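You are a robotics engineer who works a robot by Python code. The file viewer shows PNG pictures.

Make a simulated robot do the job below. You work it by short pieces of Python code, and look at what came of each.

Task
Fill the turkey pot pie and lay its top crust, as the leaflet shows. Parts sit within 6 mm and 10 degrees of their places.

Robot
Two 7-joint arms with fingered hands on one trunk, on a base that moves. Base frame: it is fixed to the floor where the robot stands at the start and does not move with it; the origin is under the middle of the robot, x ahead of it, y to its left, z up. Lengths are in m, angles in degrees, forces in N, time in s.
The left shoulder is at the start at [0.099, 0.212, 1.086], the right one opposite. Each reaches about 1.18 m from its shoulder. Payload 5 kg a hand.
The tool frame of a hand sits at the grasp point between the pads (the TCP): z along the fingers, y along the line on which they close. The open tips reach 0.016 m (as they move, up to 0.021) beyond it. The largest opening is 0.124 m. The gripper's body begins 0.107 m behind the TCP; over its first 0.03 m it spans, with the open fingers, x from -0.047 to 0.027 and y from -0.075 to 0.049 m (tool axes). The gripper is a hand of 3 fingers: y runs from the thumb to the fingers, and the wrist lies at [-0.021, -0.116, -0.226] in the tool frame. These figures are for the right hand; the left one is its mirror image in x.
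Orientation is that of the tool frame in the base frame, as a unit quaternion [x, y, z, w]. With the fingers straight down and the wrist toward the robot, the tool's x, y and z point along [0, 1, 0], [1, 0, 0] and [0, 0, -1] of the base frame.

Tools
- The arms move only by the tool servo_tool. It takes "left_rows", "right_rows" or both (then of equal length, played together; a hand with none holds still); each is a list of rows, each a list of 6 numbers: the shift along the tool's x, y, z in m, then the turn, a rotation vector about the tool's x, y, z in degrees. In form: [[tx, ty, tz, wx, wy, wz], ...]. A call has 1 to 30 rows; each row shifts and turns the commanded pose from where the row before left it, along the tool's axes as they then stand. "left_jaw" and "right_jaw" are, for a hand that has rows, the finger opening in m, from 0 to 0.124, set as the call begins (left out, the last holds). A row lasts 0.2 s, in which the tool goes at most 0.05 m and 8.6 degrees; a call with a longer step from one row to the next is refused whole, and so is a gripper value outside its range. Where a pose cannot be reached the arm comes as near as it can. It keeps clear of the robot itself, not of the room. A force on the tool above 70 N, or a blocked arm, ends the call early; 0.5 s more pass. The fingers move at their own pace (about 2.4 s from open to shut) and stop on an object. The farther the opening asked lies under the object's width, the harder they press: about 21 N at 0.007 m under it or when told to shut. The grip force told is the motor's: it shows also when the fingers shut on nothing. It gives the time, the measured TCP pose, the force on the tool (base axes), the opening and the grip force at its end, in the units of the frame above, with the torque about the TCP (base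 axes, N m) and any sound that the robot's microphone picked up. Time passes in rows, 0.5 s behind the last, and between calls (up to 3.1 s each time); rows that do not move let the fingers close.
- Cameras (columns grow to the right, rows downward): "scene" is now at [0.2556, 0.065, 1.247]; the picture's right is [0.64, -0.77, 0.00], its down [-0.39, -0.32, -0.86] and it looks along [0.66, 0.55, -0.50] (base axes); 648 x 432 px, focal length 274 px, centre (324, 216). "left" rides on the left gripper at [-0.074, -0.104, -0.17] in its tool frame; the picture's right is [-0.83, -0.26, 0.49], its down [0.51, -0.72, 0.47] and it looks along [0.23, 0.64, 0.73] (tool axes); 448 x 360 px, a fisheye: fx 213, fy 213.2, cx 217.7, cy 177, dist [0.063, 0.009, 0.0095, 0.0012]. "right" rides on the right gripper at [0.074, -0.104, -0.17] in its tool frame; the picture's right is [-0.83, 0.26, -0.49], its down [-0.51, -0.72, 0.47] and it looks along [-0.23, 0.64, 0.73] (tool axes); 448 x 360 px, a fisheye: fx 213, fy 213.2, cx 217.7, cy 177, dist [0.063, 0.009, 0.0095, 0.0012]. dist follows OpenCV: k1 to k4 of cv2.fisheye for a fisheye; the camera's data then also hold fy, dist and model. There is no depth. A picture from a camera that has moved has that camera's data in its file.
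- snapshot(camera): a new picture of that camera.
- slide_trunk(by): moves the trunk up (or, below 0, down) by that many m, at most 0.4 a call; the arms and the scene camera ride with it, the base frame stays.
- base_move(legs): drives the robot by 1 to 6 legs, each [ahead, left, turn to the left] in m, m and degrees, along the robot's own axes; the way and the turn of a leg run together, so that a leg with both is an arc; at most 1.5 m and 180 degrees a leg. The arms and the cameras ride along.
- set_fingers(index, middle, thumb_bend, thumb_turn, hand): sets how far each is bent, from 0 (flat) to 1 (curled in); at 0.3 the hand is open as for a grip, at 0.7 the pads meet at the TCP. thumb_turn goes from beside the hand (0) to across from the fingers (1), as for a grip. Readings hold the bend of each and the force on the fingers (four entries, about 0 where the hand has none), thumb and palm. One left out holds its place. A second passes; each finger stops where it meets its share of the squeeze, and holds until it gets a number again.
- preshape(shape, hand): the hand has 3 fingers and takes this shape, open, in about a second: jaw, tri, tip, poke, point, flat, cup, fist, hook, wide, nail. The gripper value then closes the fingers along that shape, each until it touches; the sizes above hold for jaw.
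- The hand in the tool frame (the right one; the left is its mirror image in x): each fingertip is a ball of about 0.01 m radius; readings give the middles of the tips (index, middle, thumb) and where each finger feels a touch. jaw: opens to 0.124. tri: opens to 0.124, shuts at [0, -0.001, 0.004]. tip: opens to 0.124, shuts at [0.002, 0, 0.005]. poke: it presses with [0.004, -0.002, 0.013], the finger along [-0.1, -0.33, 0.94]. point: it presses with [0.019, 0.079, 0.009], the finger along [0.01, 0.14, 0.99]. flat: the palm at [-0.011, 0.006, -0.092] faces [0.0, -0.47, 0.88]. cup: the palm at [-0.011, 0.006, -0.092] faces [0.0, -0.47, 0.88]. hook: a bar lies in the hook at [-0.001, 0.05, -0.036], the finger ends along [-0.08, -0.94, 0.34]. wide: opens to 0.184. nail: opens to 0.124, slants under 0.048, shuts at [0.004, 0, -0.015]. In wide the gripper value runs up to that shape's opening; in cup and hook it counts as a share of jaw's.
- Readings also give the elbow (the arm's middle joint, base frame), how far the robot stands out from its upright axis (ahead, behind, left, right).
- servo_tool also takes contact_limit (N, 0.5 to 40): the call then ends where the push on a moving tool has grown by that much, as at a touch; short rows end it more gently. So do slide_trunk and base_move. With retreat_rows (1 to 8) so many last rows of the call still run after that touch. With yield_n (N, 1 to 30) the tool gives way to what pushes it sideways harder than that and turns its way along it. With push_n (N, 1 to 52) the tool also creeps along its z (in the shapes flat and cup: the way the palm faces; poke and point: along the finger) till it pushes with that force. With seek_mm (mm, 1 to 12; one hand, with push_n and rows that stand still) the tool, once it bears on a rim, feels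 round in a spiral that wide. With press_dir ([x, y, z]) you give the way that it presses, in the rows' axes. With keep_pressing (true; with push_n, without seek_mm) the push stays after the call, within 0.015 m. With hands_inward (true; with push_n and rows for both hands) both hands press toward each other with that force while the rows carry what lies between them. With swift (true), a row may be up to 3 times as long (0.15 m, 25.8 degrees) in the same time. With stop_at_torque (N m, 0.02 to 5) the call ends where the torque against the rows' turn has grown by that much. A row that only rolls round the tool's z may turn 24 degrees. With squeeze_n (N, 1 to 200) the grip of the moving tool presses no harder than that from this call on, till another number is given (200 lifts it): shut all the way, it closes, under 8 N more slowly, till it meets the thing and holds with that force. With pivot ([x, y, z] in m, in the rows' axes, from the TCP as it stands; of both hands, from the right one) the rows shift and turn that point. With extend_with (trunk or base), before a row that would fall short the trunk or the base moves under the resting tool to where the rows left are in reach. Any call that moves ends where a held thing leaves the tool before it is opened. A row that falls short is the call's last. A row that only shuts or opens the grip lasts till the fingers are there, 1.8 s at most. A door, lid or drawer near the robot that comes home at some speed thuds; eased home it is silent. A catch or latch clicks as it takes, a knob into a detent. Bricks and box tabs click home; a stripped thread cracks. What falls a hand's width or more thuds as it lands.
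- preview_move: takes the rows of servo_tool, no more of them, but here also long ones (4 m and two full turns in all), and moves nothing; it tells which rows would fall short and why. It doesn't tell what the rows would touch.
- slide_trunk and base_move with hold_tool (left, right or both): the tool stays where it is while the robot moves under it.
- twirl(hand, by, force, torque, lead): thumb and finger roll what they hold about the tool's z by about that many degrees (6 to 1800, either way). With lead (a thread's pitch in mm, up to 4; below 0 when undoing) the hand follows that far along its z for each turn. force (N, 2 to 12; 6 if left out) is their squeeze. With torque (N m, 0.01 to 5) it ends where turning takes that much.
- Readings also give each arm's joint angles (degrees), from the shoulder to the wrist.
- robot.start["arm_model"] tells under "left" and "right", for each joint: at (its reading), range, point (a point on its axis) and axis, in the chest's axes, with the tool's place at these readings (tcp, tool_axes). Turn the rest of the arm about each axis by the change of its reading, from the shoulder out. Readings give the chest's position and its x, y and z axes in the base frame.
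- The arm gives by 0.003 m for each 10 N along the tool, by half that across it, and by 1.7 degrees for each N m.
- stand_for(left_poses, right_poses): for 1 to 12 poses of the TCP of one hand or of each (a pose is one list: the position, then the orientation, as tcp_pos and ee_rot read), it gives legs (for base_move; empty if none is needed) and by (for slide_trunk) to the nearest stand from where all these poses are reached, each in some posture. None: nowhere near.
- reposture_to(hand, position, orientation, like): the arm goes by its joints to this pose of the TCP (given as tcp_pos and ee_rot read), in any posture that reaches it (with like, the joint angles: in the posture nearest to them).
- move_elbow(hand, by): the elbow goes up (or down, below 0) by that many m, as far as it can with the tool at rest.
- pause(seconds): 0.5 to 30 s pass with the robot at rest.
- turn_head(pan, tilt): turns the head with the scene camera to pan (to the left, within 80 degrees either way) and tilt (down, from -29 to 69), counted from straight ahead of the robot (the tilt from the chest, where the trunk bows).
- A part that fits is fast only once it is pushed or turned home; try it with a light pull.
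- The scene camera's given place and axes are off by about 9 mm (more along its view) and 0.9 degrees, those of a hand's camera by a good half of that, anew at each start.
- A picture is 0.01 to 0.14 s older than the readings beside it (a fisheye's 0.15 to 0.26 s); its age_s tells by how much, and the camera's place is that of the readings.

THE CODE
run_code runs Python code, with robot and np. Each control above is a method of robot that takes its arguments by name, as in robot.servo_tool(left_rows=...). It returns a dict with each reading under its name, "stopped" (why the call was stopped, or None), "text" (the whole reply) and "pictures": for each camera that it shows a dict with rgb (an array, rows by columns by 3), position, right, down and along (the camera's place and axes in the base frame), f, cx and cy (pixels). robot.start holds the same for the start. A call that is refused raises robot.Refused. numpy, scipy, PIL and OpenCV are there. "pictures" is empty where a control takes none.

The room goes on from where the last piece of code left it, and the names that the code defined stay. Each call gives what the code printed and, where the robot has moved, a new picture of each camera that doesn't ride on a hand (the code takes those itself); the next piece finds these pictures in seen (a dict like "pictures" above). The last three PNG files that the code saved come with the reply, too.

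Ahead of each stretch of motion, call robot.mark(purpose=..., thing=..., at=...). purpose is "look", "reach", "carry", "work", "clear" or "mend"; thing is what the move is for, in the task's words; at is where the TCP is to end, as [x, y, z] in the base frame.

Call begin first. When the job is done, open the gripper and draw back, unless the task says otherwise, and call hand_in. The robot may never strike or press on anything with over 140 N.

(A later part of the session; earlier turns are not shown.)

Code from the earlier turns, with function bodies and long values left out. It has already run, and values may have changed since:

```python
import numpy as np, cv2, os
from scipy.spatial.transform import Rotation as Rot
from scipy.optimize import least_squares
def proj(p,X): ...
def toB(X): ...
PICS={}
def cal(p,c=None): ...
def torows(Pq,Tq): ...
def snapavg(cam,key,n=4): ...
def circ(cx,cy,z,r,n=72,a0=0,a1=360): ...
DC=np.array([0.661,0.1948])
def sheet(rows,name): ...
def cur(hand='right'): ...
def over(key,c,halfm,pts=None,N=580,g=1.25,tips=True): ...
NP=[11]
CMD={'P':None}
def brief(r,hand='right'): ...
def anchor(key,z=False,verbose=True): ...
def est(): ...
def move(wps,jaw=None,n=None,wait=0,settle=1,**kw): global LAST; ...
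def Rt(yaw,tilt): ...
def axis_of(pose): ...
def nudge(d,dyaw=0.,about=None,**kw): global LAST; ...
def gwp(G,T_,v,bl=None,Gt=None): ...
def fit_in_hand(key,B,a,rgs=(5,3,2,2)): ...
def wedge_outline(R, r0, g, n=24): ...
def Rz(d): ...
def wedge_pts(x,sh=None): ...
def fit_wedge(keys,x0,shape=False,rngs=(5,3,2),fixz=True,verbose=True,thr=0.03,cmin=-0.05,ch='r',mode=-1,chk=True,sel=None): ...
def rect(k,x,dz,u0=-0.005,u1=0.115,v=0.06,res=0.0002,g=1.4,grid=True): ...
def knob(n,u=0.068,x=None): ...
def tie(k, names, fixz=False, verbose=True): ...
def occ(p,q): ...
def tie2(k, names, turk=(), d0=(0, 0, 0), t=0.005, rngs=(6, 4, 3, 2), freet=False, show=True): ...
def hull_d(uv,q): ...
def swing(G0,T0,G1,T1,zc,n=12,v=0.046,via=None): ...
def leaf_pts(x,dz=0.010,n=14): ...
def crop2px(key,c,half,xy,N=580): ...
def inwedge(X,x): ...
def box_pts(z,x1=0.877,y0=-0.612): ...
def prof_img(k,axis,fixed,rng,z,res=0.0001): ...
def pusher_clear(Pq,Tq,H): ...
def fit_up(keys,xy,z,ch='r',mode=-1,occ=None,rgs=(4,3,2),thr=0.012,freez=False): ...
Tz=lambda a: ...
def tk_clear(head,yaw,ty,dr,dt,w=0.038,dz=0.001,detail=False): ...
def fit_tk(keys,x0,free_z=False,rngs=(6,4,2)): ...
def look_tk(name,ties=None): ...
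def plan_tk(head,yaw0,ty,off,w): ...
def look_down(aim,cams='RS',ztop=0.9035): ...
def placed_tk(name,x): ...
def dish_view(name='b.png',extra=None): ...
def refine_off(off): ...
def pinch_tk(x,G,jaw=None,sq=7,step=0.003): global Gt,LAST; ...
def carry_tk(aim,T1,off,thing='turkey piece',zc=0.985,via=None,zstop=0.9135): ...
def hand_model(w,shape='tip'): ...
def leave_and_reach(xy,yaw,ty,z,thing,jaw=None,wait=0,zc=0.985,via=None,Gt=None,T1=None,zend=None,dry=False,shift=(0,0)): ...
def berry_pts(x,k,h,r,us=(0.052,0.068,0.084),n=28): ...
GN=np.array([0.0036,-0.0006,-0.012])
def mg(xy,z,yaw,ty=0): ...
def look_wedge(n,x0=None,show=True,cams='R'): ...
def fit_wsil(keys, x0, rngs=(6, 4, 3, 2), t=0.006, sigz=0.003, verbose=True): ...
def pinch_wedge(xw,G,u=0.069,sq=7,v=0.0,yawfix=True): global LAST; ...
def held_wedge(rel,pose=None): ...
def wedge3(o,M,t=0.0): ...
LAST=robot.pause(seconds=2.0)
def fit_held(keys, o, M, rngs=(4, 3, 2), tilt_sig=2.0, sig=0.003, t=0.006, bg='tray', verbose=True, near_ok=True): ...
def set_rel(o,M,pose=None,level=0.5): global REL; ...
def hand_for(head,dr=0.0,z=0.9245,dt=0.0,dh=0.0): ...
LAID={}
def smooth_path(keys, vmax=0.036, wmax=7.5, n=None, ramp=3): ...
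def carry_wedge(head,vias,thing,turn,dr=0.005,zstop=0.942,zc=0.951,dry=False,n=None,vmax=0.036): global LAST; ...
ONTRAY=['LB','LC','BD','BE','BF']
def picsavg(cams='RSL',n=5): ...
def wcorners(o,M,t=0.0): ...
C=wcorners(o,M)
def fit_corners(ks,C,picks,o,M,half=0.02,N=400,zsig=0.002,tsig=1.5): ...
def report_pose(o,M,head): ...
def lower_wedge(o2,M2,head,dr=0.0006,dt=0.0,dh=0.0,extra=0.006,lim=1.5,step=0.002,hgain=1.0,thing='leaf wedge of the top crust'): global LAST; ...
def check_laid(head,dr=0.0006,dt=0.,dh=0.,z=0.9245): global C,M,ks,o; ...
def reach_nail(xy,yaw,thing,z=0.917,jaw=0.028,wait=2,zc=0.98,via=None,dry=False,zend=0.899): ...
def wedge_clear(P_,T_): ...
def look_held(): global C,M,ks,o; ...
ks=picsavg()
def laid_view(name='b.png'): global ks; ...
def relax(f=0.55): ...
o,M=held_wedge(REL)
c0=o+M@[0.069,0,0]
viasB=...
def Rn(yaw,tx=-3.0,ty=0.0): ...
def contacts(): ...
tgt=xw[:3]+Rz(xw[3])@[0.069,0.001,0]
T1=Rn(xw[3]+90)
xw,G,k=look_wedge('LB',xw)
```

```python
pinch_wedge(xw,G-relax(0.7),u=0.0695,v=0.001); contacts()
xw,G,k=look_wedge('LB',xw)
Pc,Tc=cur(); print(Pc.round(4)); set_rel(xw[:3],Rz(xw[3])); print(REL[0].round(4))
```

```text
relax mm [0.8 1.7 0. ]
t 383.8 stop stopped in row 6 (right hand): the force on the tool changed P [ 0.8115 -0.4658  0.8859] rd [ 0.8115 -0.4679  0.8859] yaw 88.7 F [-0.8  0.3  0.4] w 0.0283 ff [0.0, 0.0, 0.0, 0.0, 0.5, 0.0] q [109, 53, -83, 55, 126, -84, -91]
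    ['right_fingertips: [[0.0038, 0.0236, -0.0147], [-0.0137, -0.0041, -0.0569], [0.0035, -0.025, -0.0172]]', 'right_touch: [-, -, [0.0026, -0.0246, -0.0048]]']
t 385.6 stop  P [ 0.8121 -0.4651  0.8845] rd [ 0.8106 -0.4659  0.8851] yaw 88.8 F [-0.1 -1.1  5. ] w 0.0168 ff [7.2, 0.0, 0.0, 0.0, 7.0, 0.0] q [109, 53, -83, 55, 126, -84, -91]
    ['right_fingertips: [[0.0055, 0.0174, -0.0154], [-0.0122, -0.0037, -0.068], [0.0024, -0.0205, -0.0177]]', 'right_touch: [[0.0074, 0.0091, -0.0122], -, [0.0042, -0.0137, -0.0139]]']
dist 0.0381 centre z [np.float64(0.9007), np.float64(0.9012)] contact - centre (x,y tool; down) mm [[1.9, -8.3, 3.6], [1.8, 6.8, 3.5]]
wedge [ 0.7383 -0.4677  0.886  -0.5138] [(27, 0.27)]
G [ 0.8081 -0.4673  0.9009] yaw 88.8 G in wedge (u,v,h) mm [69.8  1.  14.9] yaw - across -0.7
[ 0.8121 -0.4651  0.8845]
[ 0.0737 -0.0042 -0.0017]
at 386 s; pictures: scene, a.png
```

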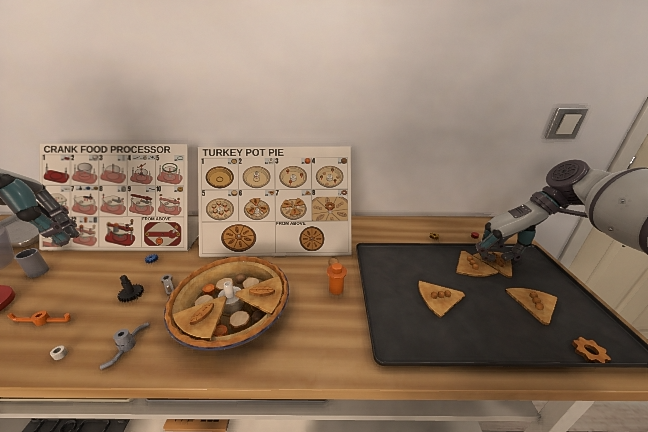

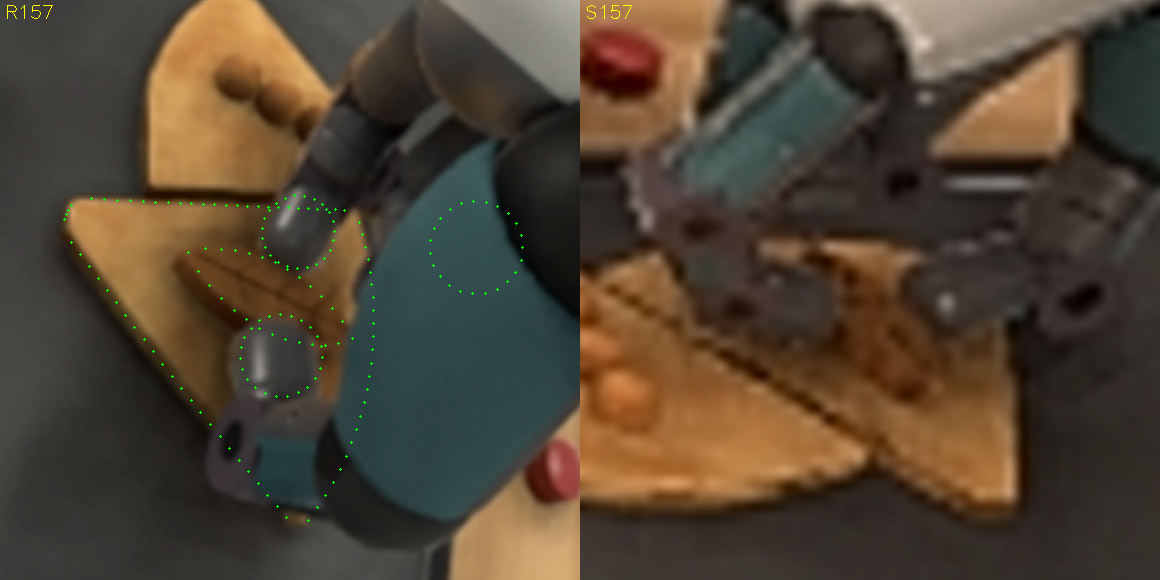

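```python
def lift(steps=(0.0012,0.0015,0.002,0.003,0.004),thing='leaf wedge of the top crust',purpose='carry'):
    global LAST
    P0,T0=est(); Pq=[P0]+[P0+[0,0,z] for z in np.cumsum(steps)]
    robot.mark(purpose=purpose,thing=thing,at=toB(Pq[-1]).tolist())
    LAST=robot.servo_tool(right_rows=torows(Pq,[T0]*len(Pq))); brief(LAST); contacts(); CMD['P']=Pq[-1].copy(); CMD['T']=T0; CMD['zfree']=True
def look_lifted():
    NP[0]+=1; kk=['R%d'%NP[0],'S%d'%NP[0]]; snapavg('right',kk[0]); snapavg('scene',kk[1]); o,M=held_wedge(REL); o2,M2=fit_held(kk[:1],o,M); X=wedge3(o2,M2)[0]
    sheet([[over(k,o+M@[0.06,0,0],0.07,X,N=600,tips=False) for k in kk]],'a.png'); return o2,M2
lift(); o2,M2=look_lifted()
```

```text
t 387.1 stop  P [ 0.8124 -0.4664  0.8956] rd [ 0.811  -0.4681  0.8954] yaw 88.6 F [ 0.2  0.4 -0.6] w 0.0153 ff [5.9, 0.0, 0.0, 0.1, 5.8, 0.0] q [109, 53, -82, 55, 125, -85, -90]
    ['right_fingertips: [[0.0056, 0.0169, -0.0138], [-0.0129, -0.0015, -0.0709], [0.0029, -0.0207, -0.0155]]', 'right_touch: [[0.0047, 0.009, -0.0138], -, [0.0045, -0.0123, -0.0139]]']
dist 0.0377 centre z [np.float64(0.9102), np.float64(0.9101)] contact - centre (x,y tool; down) mm [[-0.9, -7.9, 0.4], [1.6, 8.4, 1.2]]
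shift mm [ 0.1 -0.3 -0.9] rot deg [-0.2 -0.5 -0.6] [(19, 0.48)]
at 387 s; pictures: scene, a.png
```

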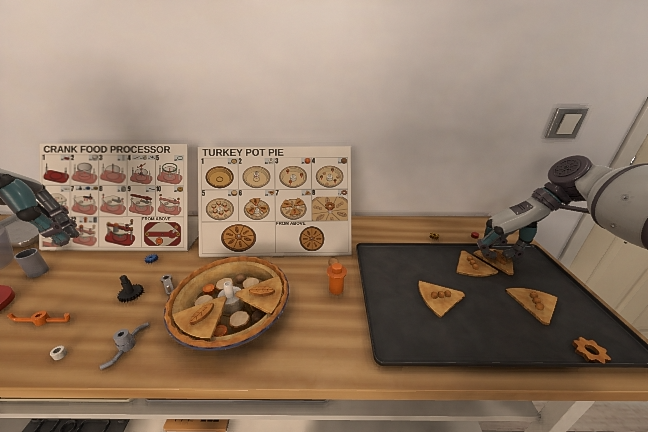

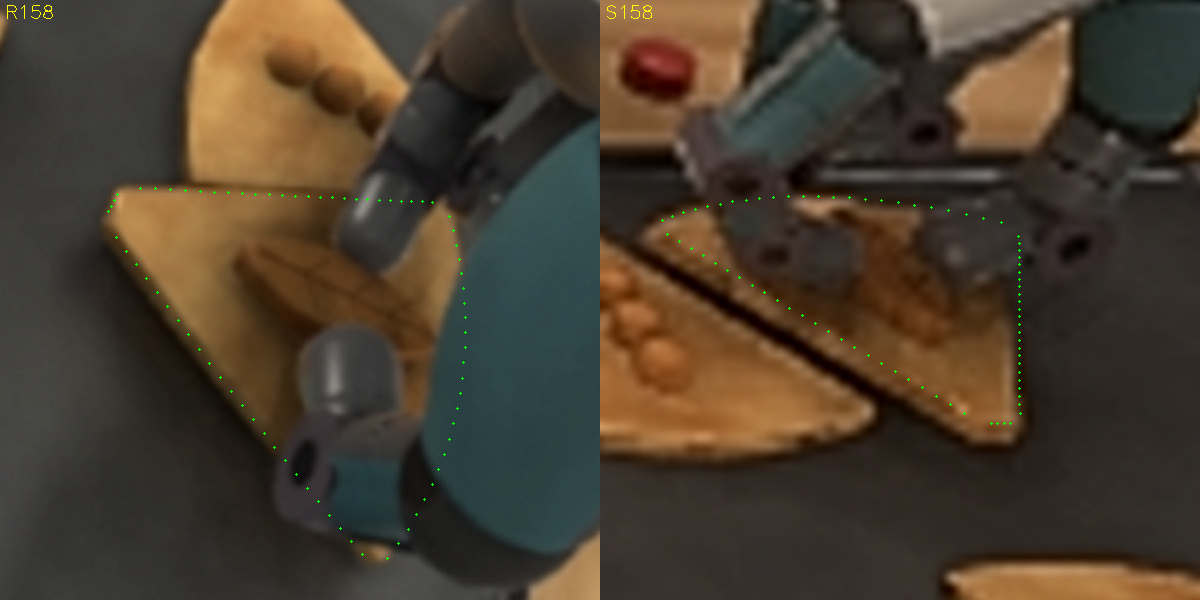

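```python
ONTRAY.remove('LB'); set_rel(o2,M2)
o,M=held_wedge(REL); c0=o+M@[0.069,0,0]; print(c0)
viasB=[(c0[0]-0.003,c0[1]+0.012,0.918,0.02),(0.798,-0.41,0.94,0.06),(0.772,-0.22,0.974,0.25),(0.75,-0.05,0.986,0.45),(0.738,0.09,0.98,0.72),(0.729,0.21,0.964,0.97)]
if carry_wedge(30,viasB,'leaf wedge of the top crust',31,dr=0.004,zstop=0.947,n=29):
    look_held(); report_pose(o,M,30); relax()
```

```text
[ 0.8078 -0.47    0.8962]
rows 29 max acc 0.26 {'wall': np.float64(9.0), 'stem': np.float64(5.2), 'pusher': np.float64(15.8), 'tray': np.float64(10.6), 'LA': np.float64(46.3), 'LC': np.float64(29.4), 'BD': np.float64(64.9), 'BE': np.float64(13.4), 'BF': np.float64(56.0), 'leaflet': np.float64(42.7), 'trayrim': np.float64(79.4)} hand/pusher 25.6 hand/funnel 51.4
max step 0.033 turn 2.2
t 393.2 stop  P [0.7242 0.2373 0.9499] rd [0.7226 0.235  0.9492] yaw 119.8 F [ 0.   0.  -0.4] w 0.0152 ff [6.6, 0.0, 0.0, 0.0, 6.2, 0.1] q [115, 6, -86, 67, 120, -72, -65]
    ['right_fingertips: [[0.0056, 0.0169, -0.0138], [-0.0129, -0.0015, -0.0709], [0.0035, -0.0199, -0.0156]]', 'right_touch: [[0.0049, 0.0098, -0.0143], -, [0.0043, -0.0129, -0.0147]]']
dist 0.0369 centre z [np.float64(0.9646), np.float64(0.9644)] contact - centre (x,y tool; down) mm [[-0.7, -7.1, -0.1], [0.8, 7.0, 0.5]]
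R159 [-1.4 -3.2  2.1] (87, 0) | S159 [0.3 0.5 0. ] (74, 0) | L159 [-1.9  7.4 -0. ] (55, 0) | 
knob dr 2.4 dt 1.5 mm, z 0.9475, dh -0.07, normal (radial,tang) deg [-0.3 -0.4]
relax mm [-1.6 -0.4  0. ]
at 393 s; pictures: scene, a.png, b.png
```

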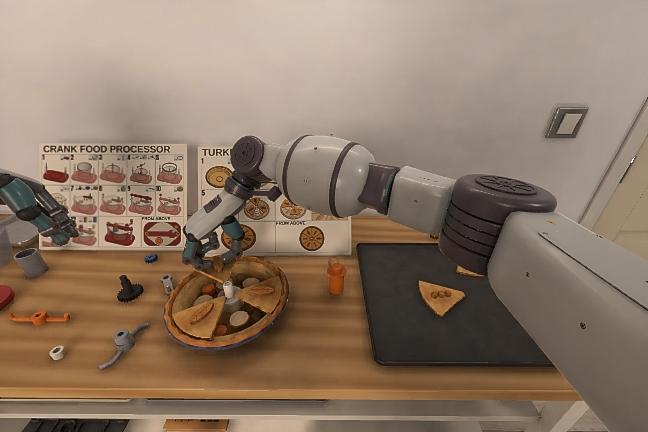

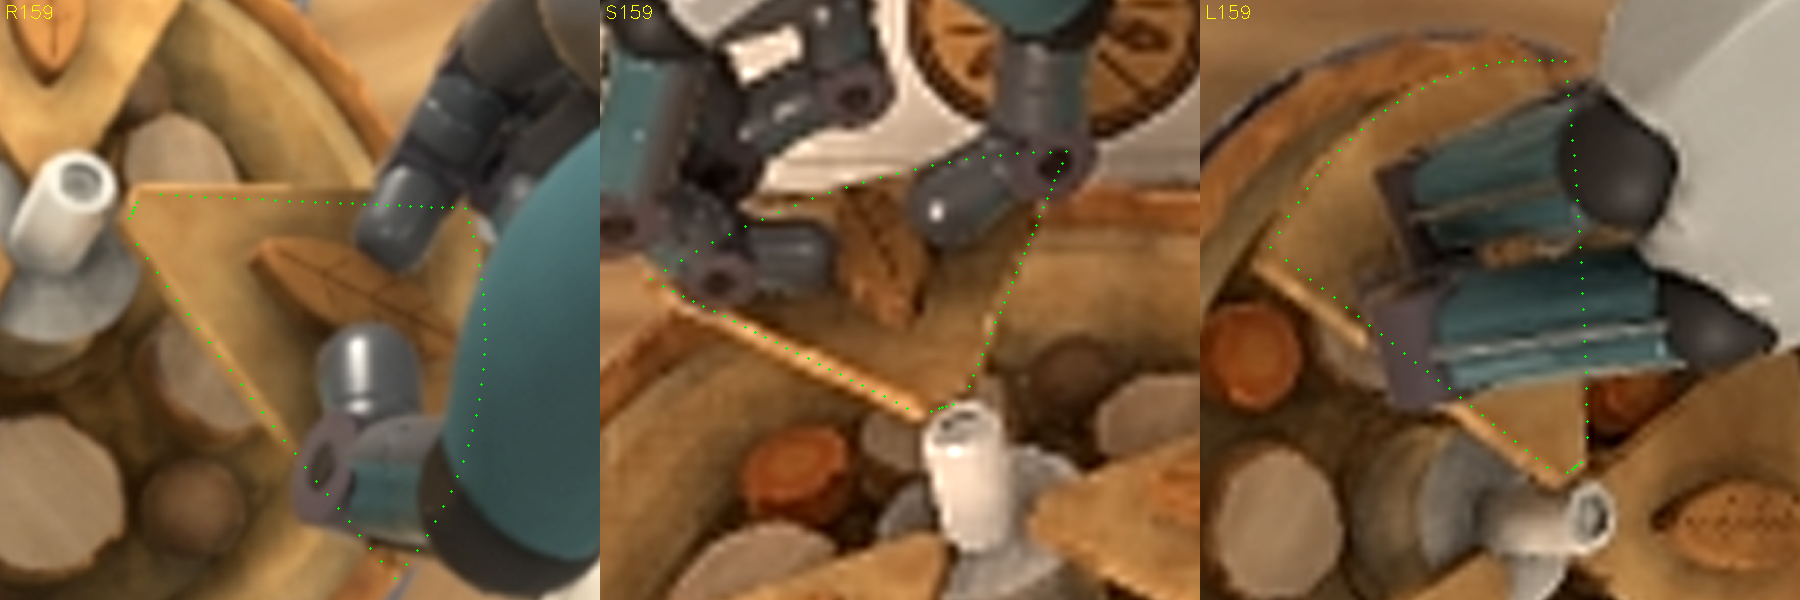

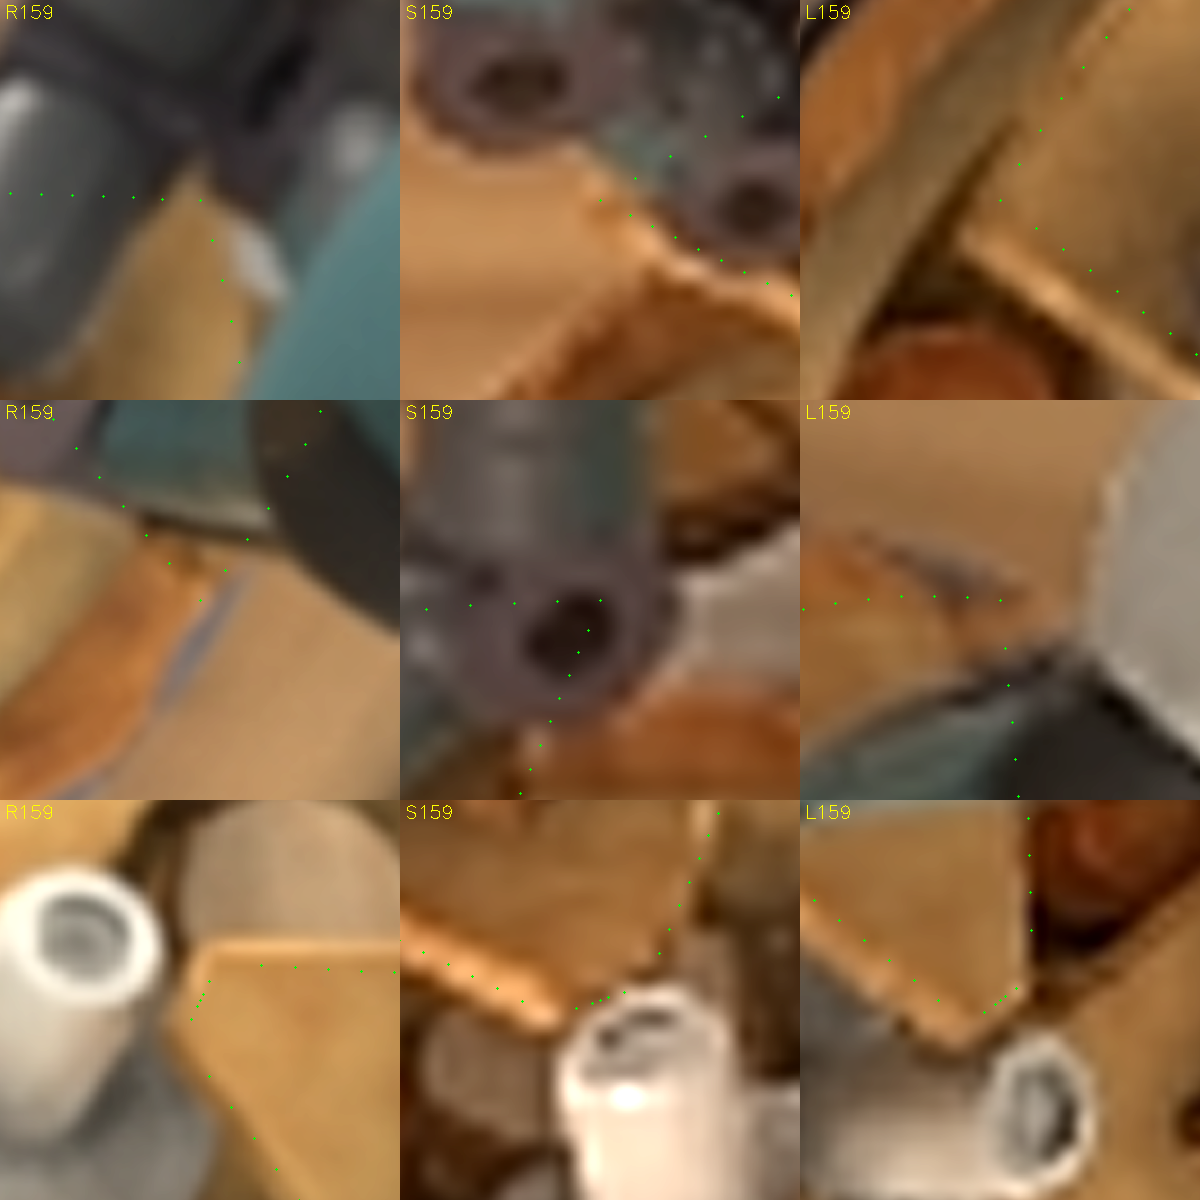

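```python
PICS[ks[2]]['position']=PICS[ks[2]]['pos0']+[-0.0013,0.0035,0]
def refs():
    return np.vstack([wedge3(xl[:3],Rz(xl[3]))[0] for xl in LAID.values()]+[circ(*DC,0.9185,0.111,120),circ(*DC,0.953,0.0085,20),circ(*DC,0.9176,0.1249,120)])
X=np.vstack([refs(),wedge3(o,M)[0]])
sheet([[over(k,np.r_[DC,0.93],0.125,X,N=660,tips=False) for k in ks]],'a.png')
sheet([[over(k,np.r_[DC,0.94],0.035,X,N=600,tips=False) for k in ks]],'b.png')
```

```text
at 393 s; pictures: a.png, b.png
```

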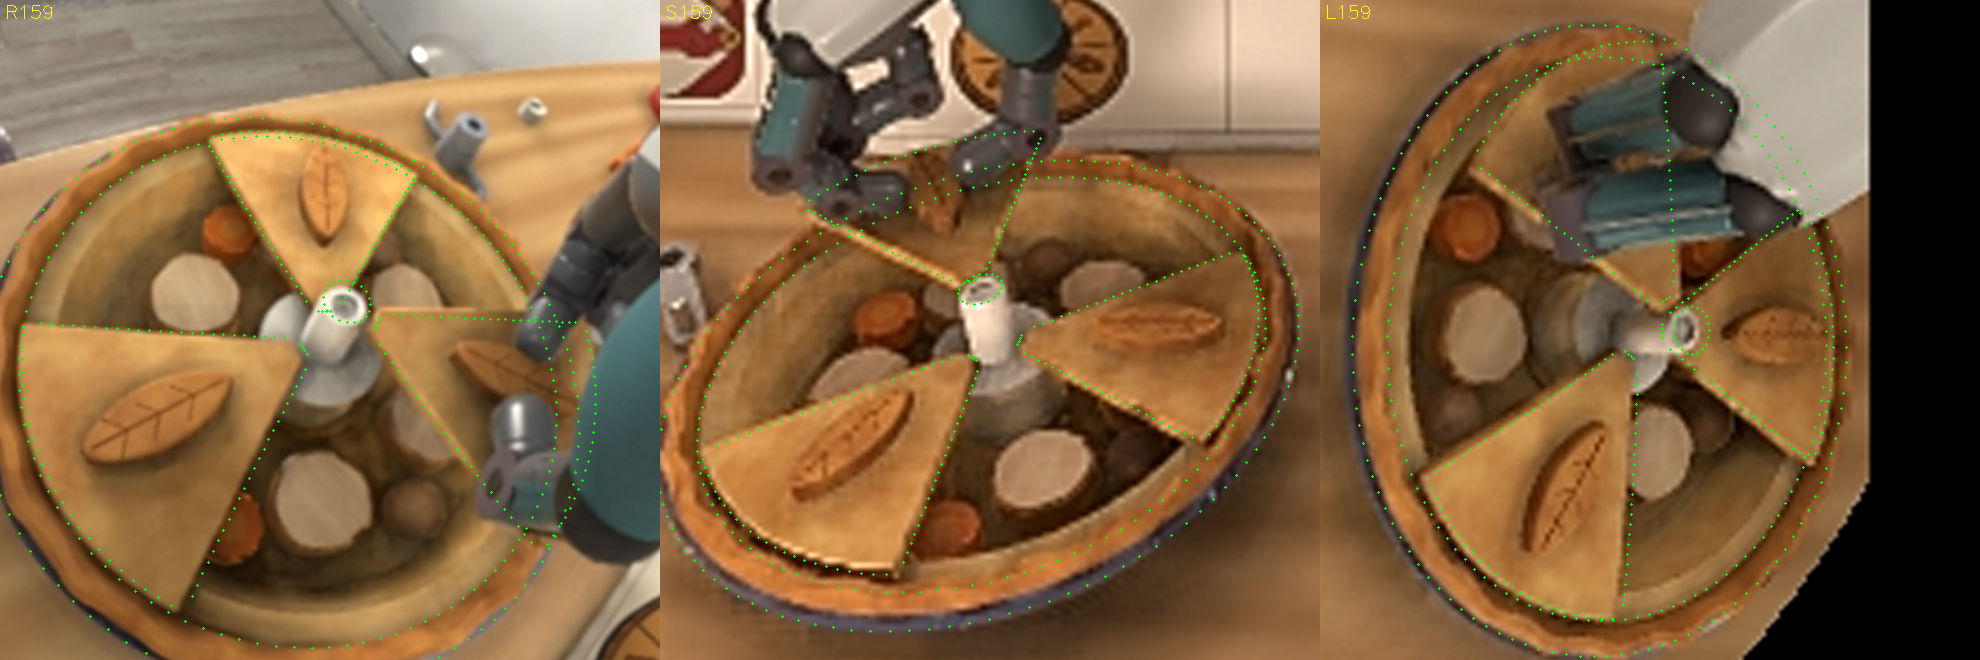

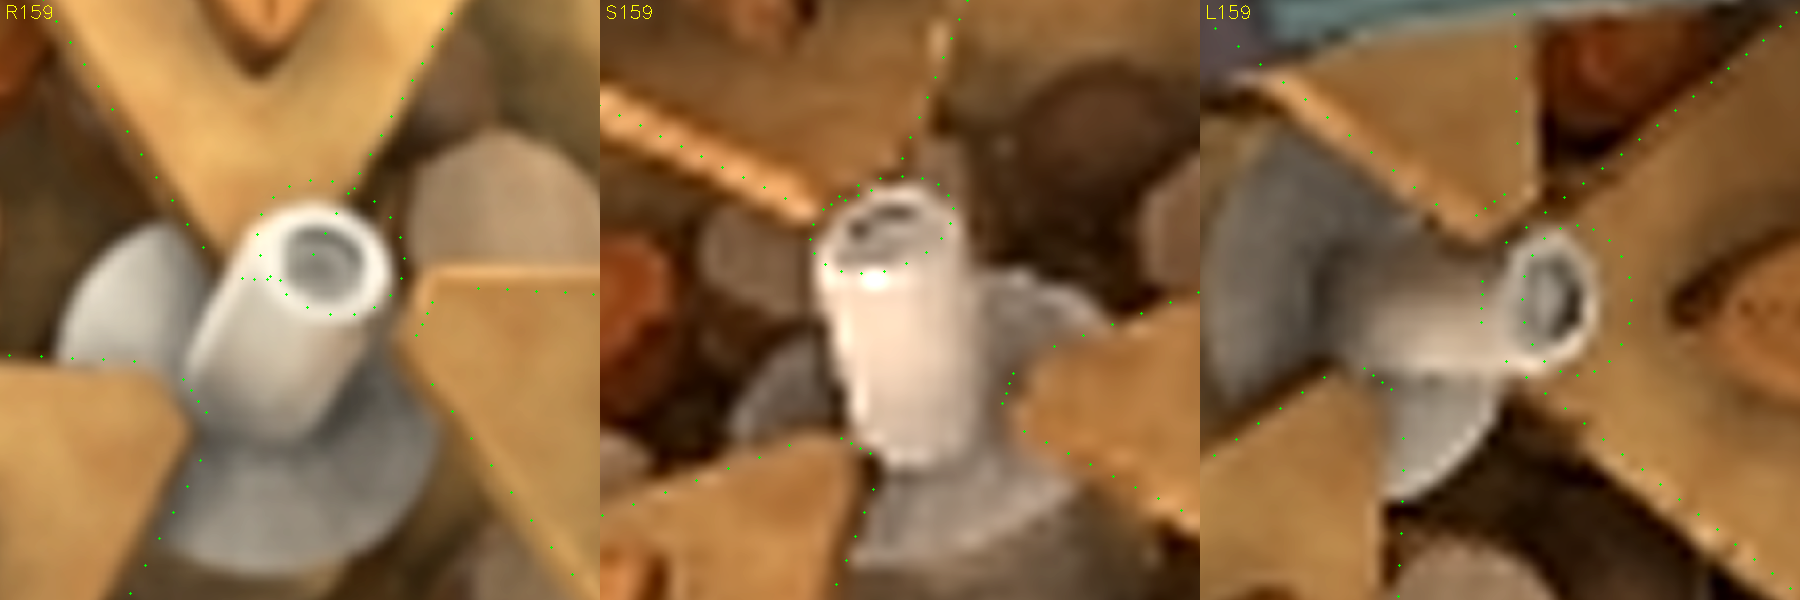

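```python
def fit_px(obs,o,M,zsig=0.002,tsig=1.0):
    c0=o+M@[0.069,0,0]
    def pose(y):
        M2=Rot.from_rotvec(np.radians(y[3:])).as_matrix()@M; return c0+y[:3]*0.001-M2@[0.069,0,0],M2
    def f(y):
        Cw=wcorners(*pose(y)); return np.r_[np.concatenate([(proj(cal(PICS[k]),Cw[i])[0]-q)/0.5 for i,k,q in obs]),y[2]*0.001/zsig,y[3:5]/tsig]
    s=least_squares(f,np.zeros(6)); print('shift',s.x[:3].round(1),'rot',s.x[3:].round(2),'res px',(s.fun[:-3]*0.5).round(1))
    return pose(s.x)
picks={(2,ks[0]):(197,183),(2,ks[1]):(195,190),(2,ks[2]):(195,203),(0,ks[2]):(172,228),(0,ks[1]):(198,180),(1,ks[2]):(150,208),(1,ks[0]):(195,165)}
pn=PICS[ks[2]]['position'].copy(); PICS[ks[2]]['position']=PICS[ks[2]]['pos0']+[-0.0019,0.0074,0]
obs=[(i,k,crop2px(k,C[i],0.02,xy,400)) for (i,k),xy in picks.items()]; PICS[ks[2]]['position']=pn
o2,M2=fit_px(obs,o,M); report_pose(o2,M2,30)
X=np.vstack([wedge3(o2,M2)[0],wcorners(o2,M2)])
sheet([[over(k,o+M@[0.055,0,0],0.07,X,N=600,tips=False) for k in ks]],'a.png')
```

```text
shift [-2.   0.9  1.4] rot [1.16 1.51 1.28] res px [ 0.1 -0.3 -0.   0.2 -0.5  0.9  0.2  0.2 -1.1  1.   0.2  0.3  0.6  1.5]
knob dr 1.1 dt 3.3 mm, z 0.9489, dh 1.21, normal (radial,tang) deg [ 0.4 -2.1]
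at 393 s; pictures: a.png
```

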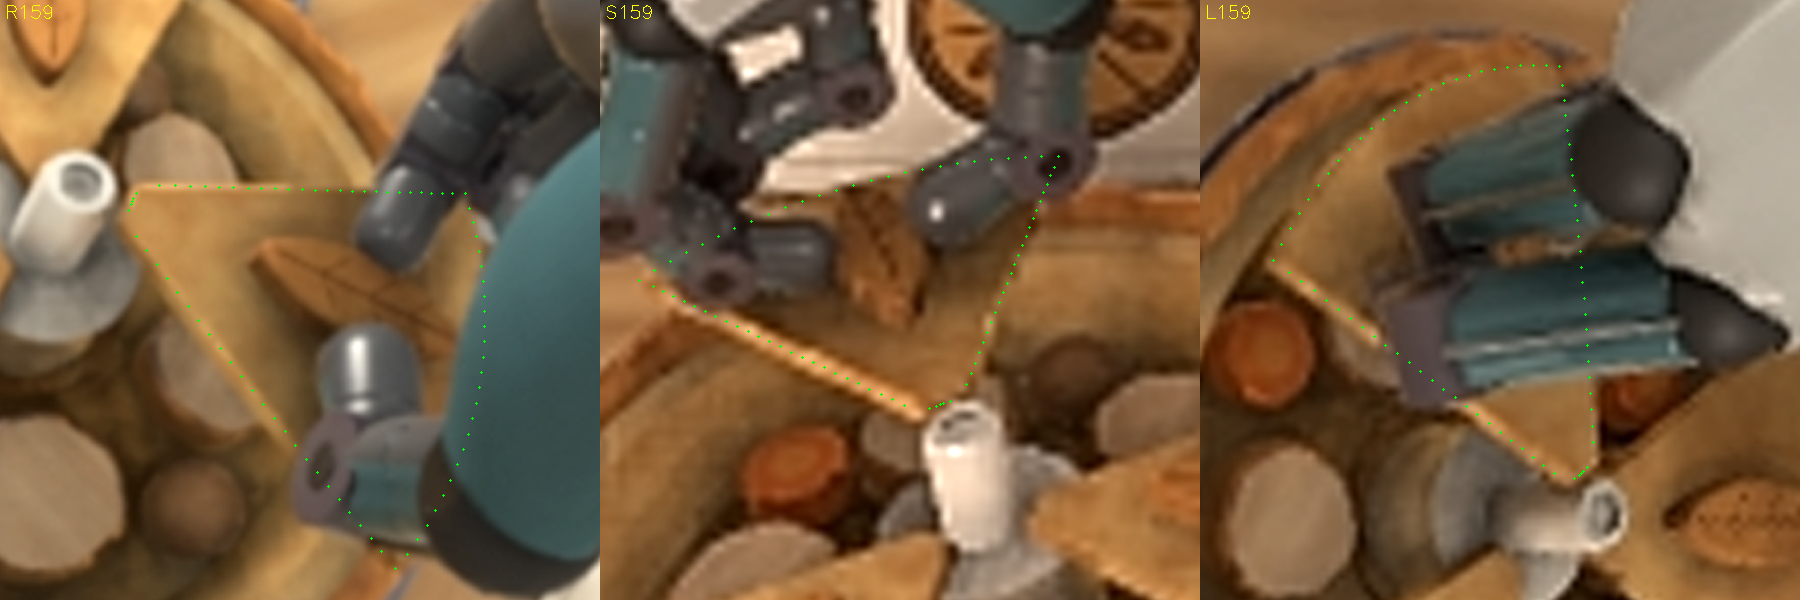

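```python
def picsavg(cams='RSL',n=5):
    NP[0]+=1; ks=[]
    for c in cams:
        k='%s%d'%(c,NP[0]); snapavg({'R':'right','S':'scene','L':'left'}[c],k,n=n); ks.append(k)
        if c=='L': PICS[k]['position']=PICS[k]['position']+[0.0012-0.0013,0.0025+0.003,0]
        p0=PICS[k]['position'].copy(); d=anchor(k,verbose=False); print(k,(d*1000).round(1),PICS[k]['anch'],end=' | ')
        if PICS[k]['anch'][0]<25 or (c!='R' and np.linalg.norm(d)>0.002): PICS[k]['position']=p0; print('(not used)',end=' ')
    print(); return ks
lower_wedge(o2+[0.0008,0.0002,0],M2,30,dr=0.0008,hgain=0.8,extra=0.007)
check_laid(30)
```

```text
dxy [ 0.6 -3.2] dyaw -0.97 dz 31.4
t 396.8 stop stopped in row 15 (right hand): the force on the tool change P [0.7222 0.2339 0.924 ] rd [0.7227 0.2336 0.9247] yaw 119.3 F [ 0.3  0.5 -0.1] w 0.0153 ff [7.1, 0.0, 0.0, 0.1, 7.0, 0.0] q [113, 7, -86, 68, 118, -71, -65]
    ['right_fingertips: [[0.0056, 0.0169, -0.0138], [-0.0129, -0.0015, -0.0709], [0.0035, -0.0207, -0.0173]]', 'right_touch: [[0.0047, 0.0104, -0.0131], -, [0.0046, -0.0118, -0.0137]]']
dist 0.0378 centre z [np.float64(0.9386), np.float64(0.9401)] contact - centre (x,y tool; down) mm [[-0.9, -6.5, 1.0], [1.1, 8.9, 3.1]]
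sank mm 23.7
R160 [-0.4 -0.9  0. ] (85, 0) | S160 [0.2 0.2 0. ] (68, 0) | L160 [-0.4  4.2  0. ] (61, 0) | (not used)
at 397 s; pictures: scene, a.png, b.png
```

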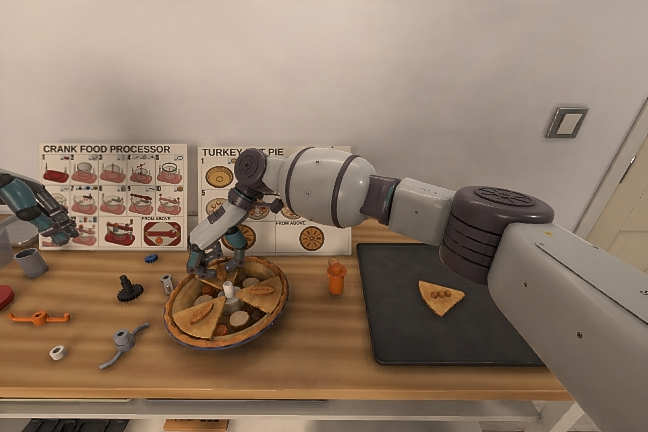

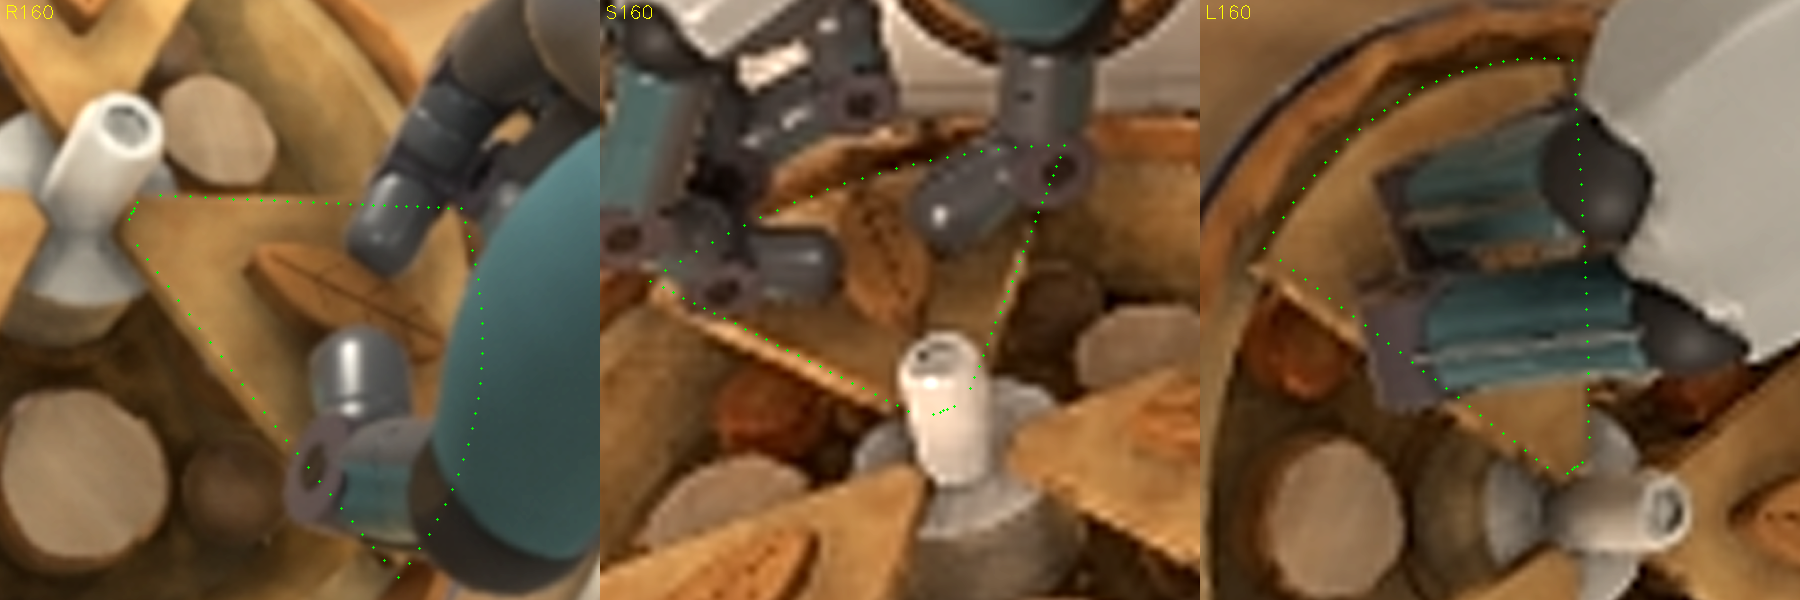

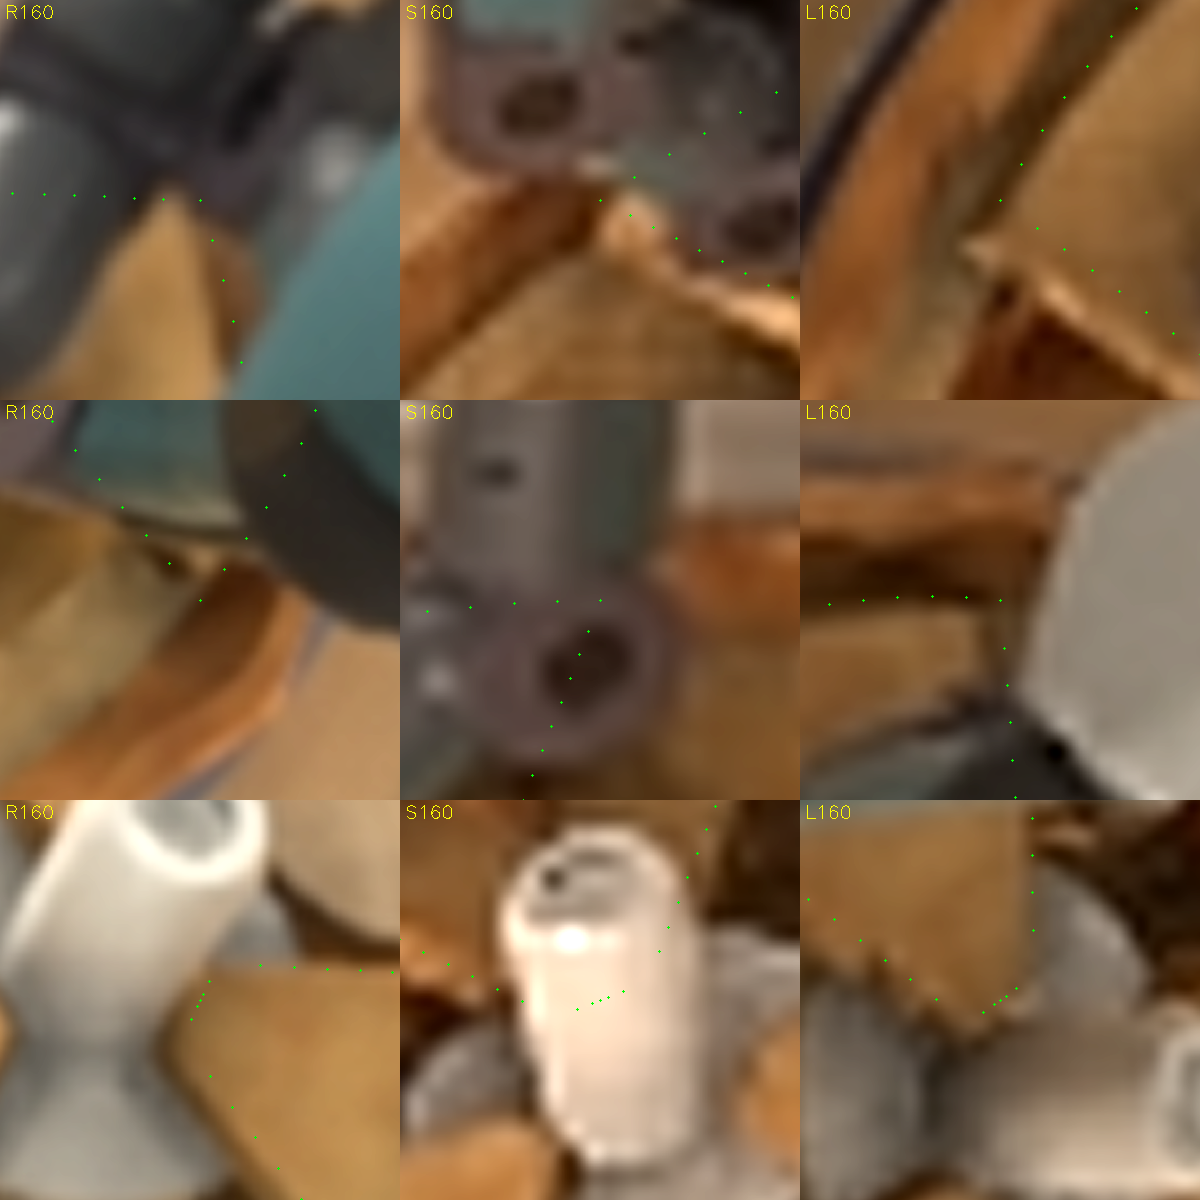

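```python
picks={(2,ks[0]):(188,203),(2,ks[2]):(200,214),(0,ks[2]):(192,235),(0,ks[1]):(212,205),(1,ks[2]):(178,212),(1,ks[0]):(193,172)}
obs=[(i,k,crop2px(k,C[i],0.02,xy,400)) for (i,k),xy in picks.items()]
o2,M2=fit_px(obs,o,M,0.0005,0.3); report_pose(o2,M2,30)
X=np.vstack([refs(),wedge3(o2,M2)[0]])
sheet([[over(k,np.r_[DC,0.93],0.125,X,N=660,tips=False) for k in ks]],'a.png')
```

```text
shift [-2.   0.5 -0.6] rot [ 0.17 -0.01  1.31] res px [-0.3 -0.8  0.  -0.1  0.2 -0.1 -1.3  0.9  0.4 -0.   0.6  1.1]
knob dr -0.9 dt 1.4 mm, z 0.9239, dh 1.31, normal (radial,tang) deg [-0.1 -0.1]
at 397 s; pictures: a.png
```

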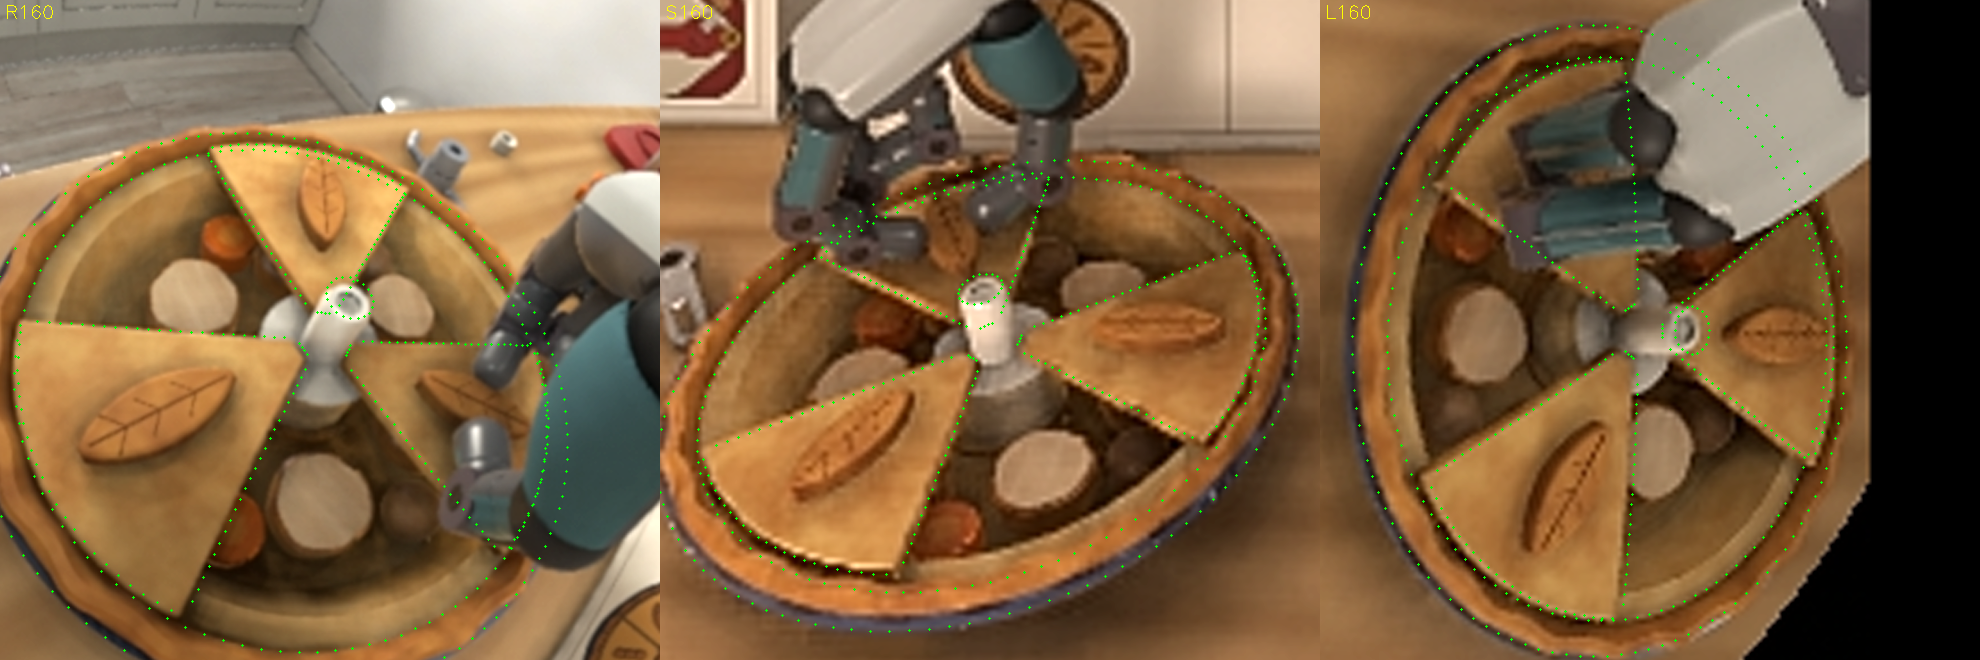

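```python
d=Rz(30)@[0.0017,-0.0015,0.0002]; ab=REL[0]+REL[1]@[0.069,0,0]
robot.mark(purpose='carry',thing='leaf wedge of the top crust',at=toB(est()[0]+d).tolist())
nudge(d,-0.8,about=ab); check_laid(30)
```

```text
t 397.2 stop  P [0.7255 0.2347 0.9249] rd [0.7257 0.2335 0.9244] yaw 118.3 F [0.2 0.4 1.1] w 0.0153 ff [7.2, 0.0, 0.1, 0.1, 6.9, 0.1] q [113, 7, -86, 67, 118, -70, -64]
    ['right_fingertips: [[0.0056, 0.0169, -0.0138], [-0.0129, -0.0015, -0.0709], [0.0035, -0.0207, -0.0173]]', 'right_touch: [[0.005, 0.0106, -0.0135], -, [0.0034, -0.0121, -0.014]]']
R161 [-2.4 -2.7 -0.8] (84, 0) | S161 [0.4 0.3 0. ] (63, 0) | L161 [-1.  4. -0.] (62, 0) | (not used)
at 397 s; pictures: scene, a.png, b.png
```

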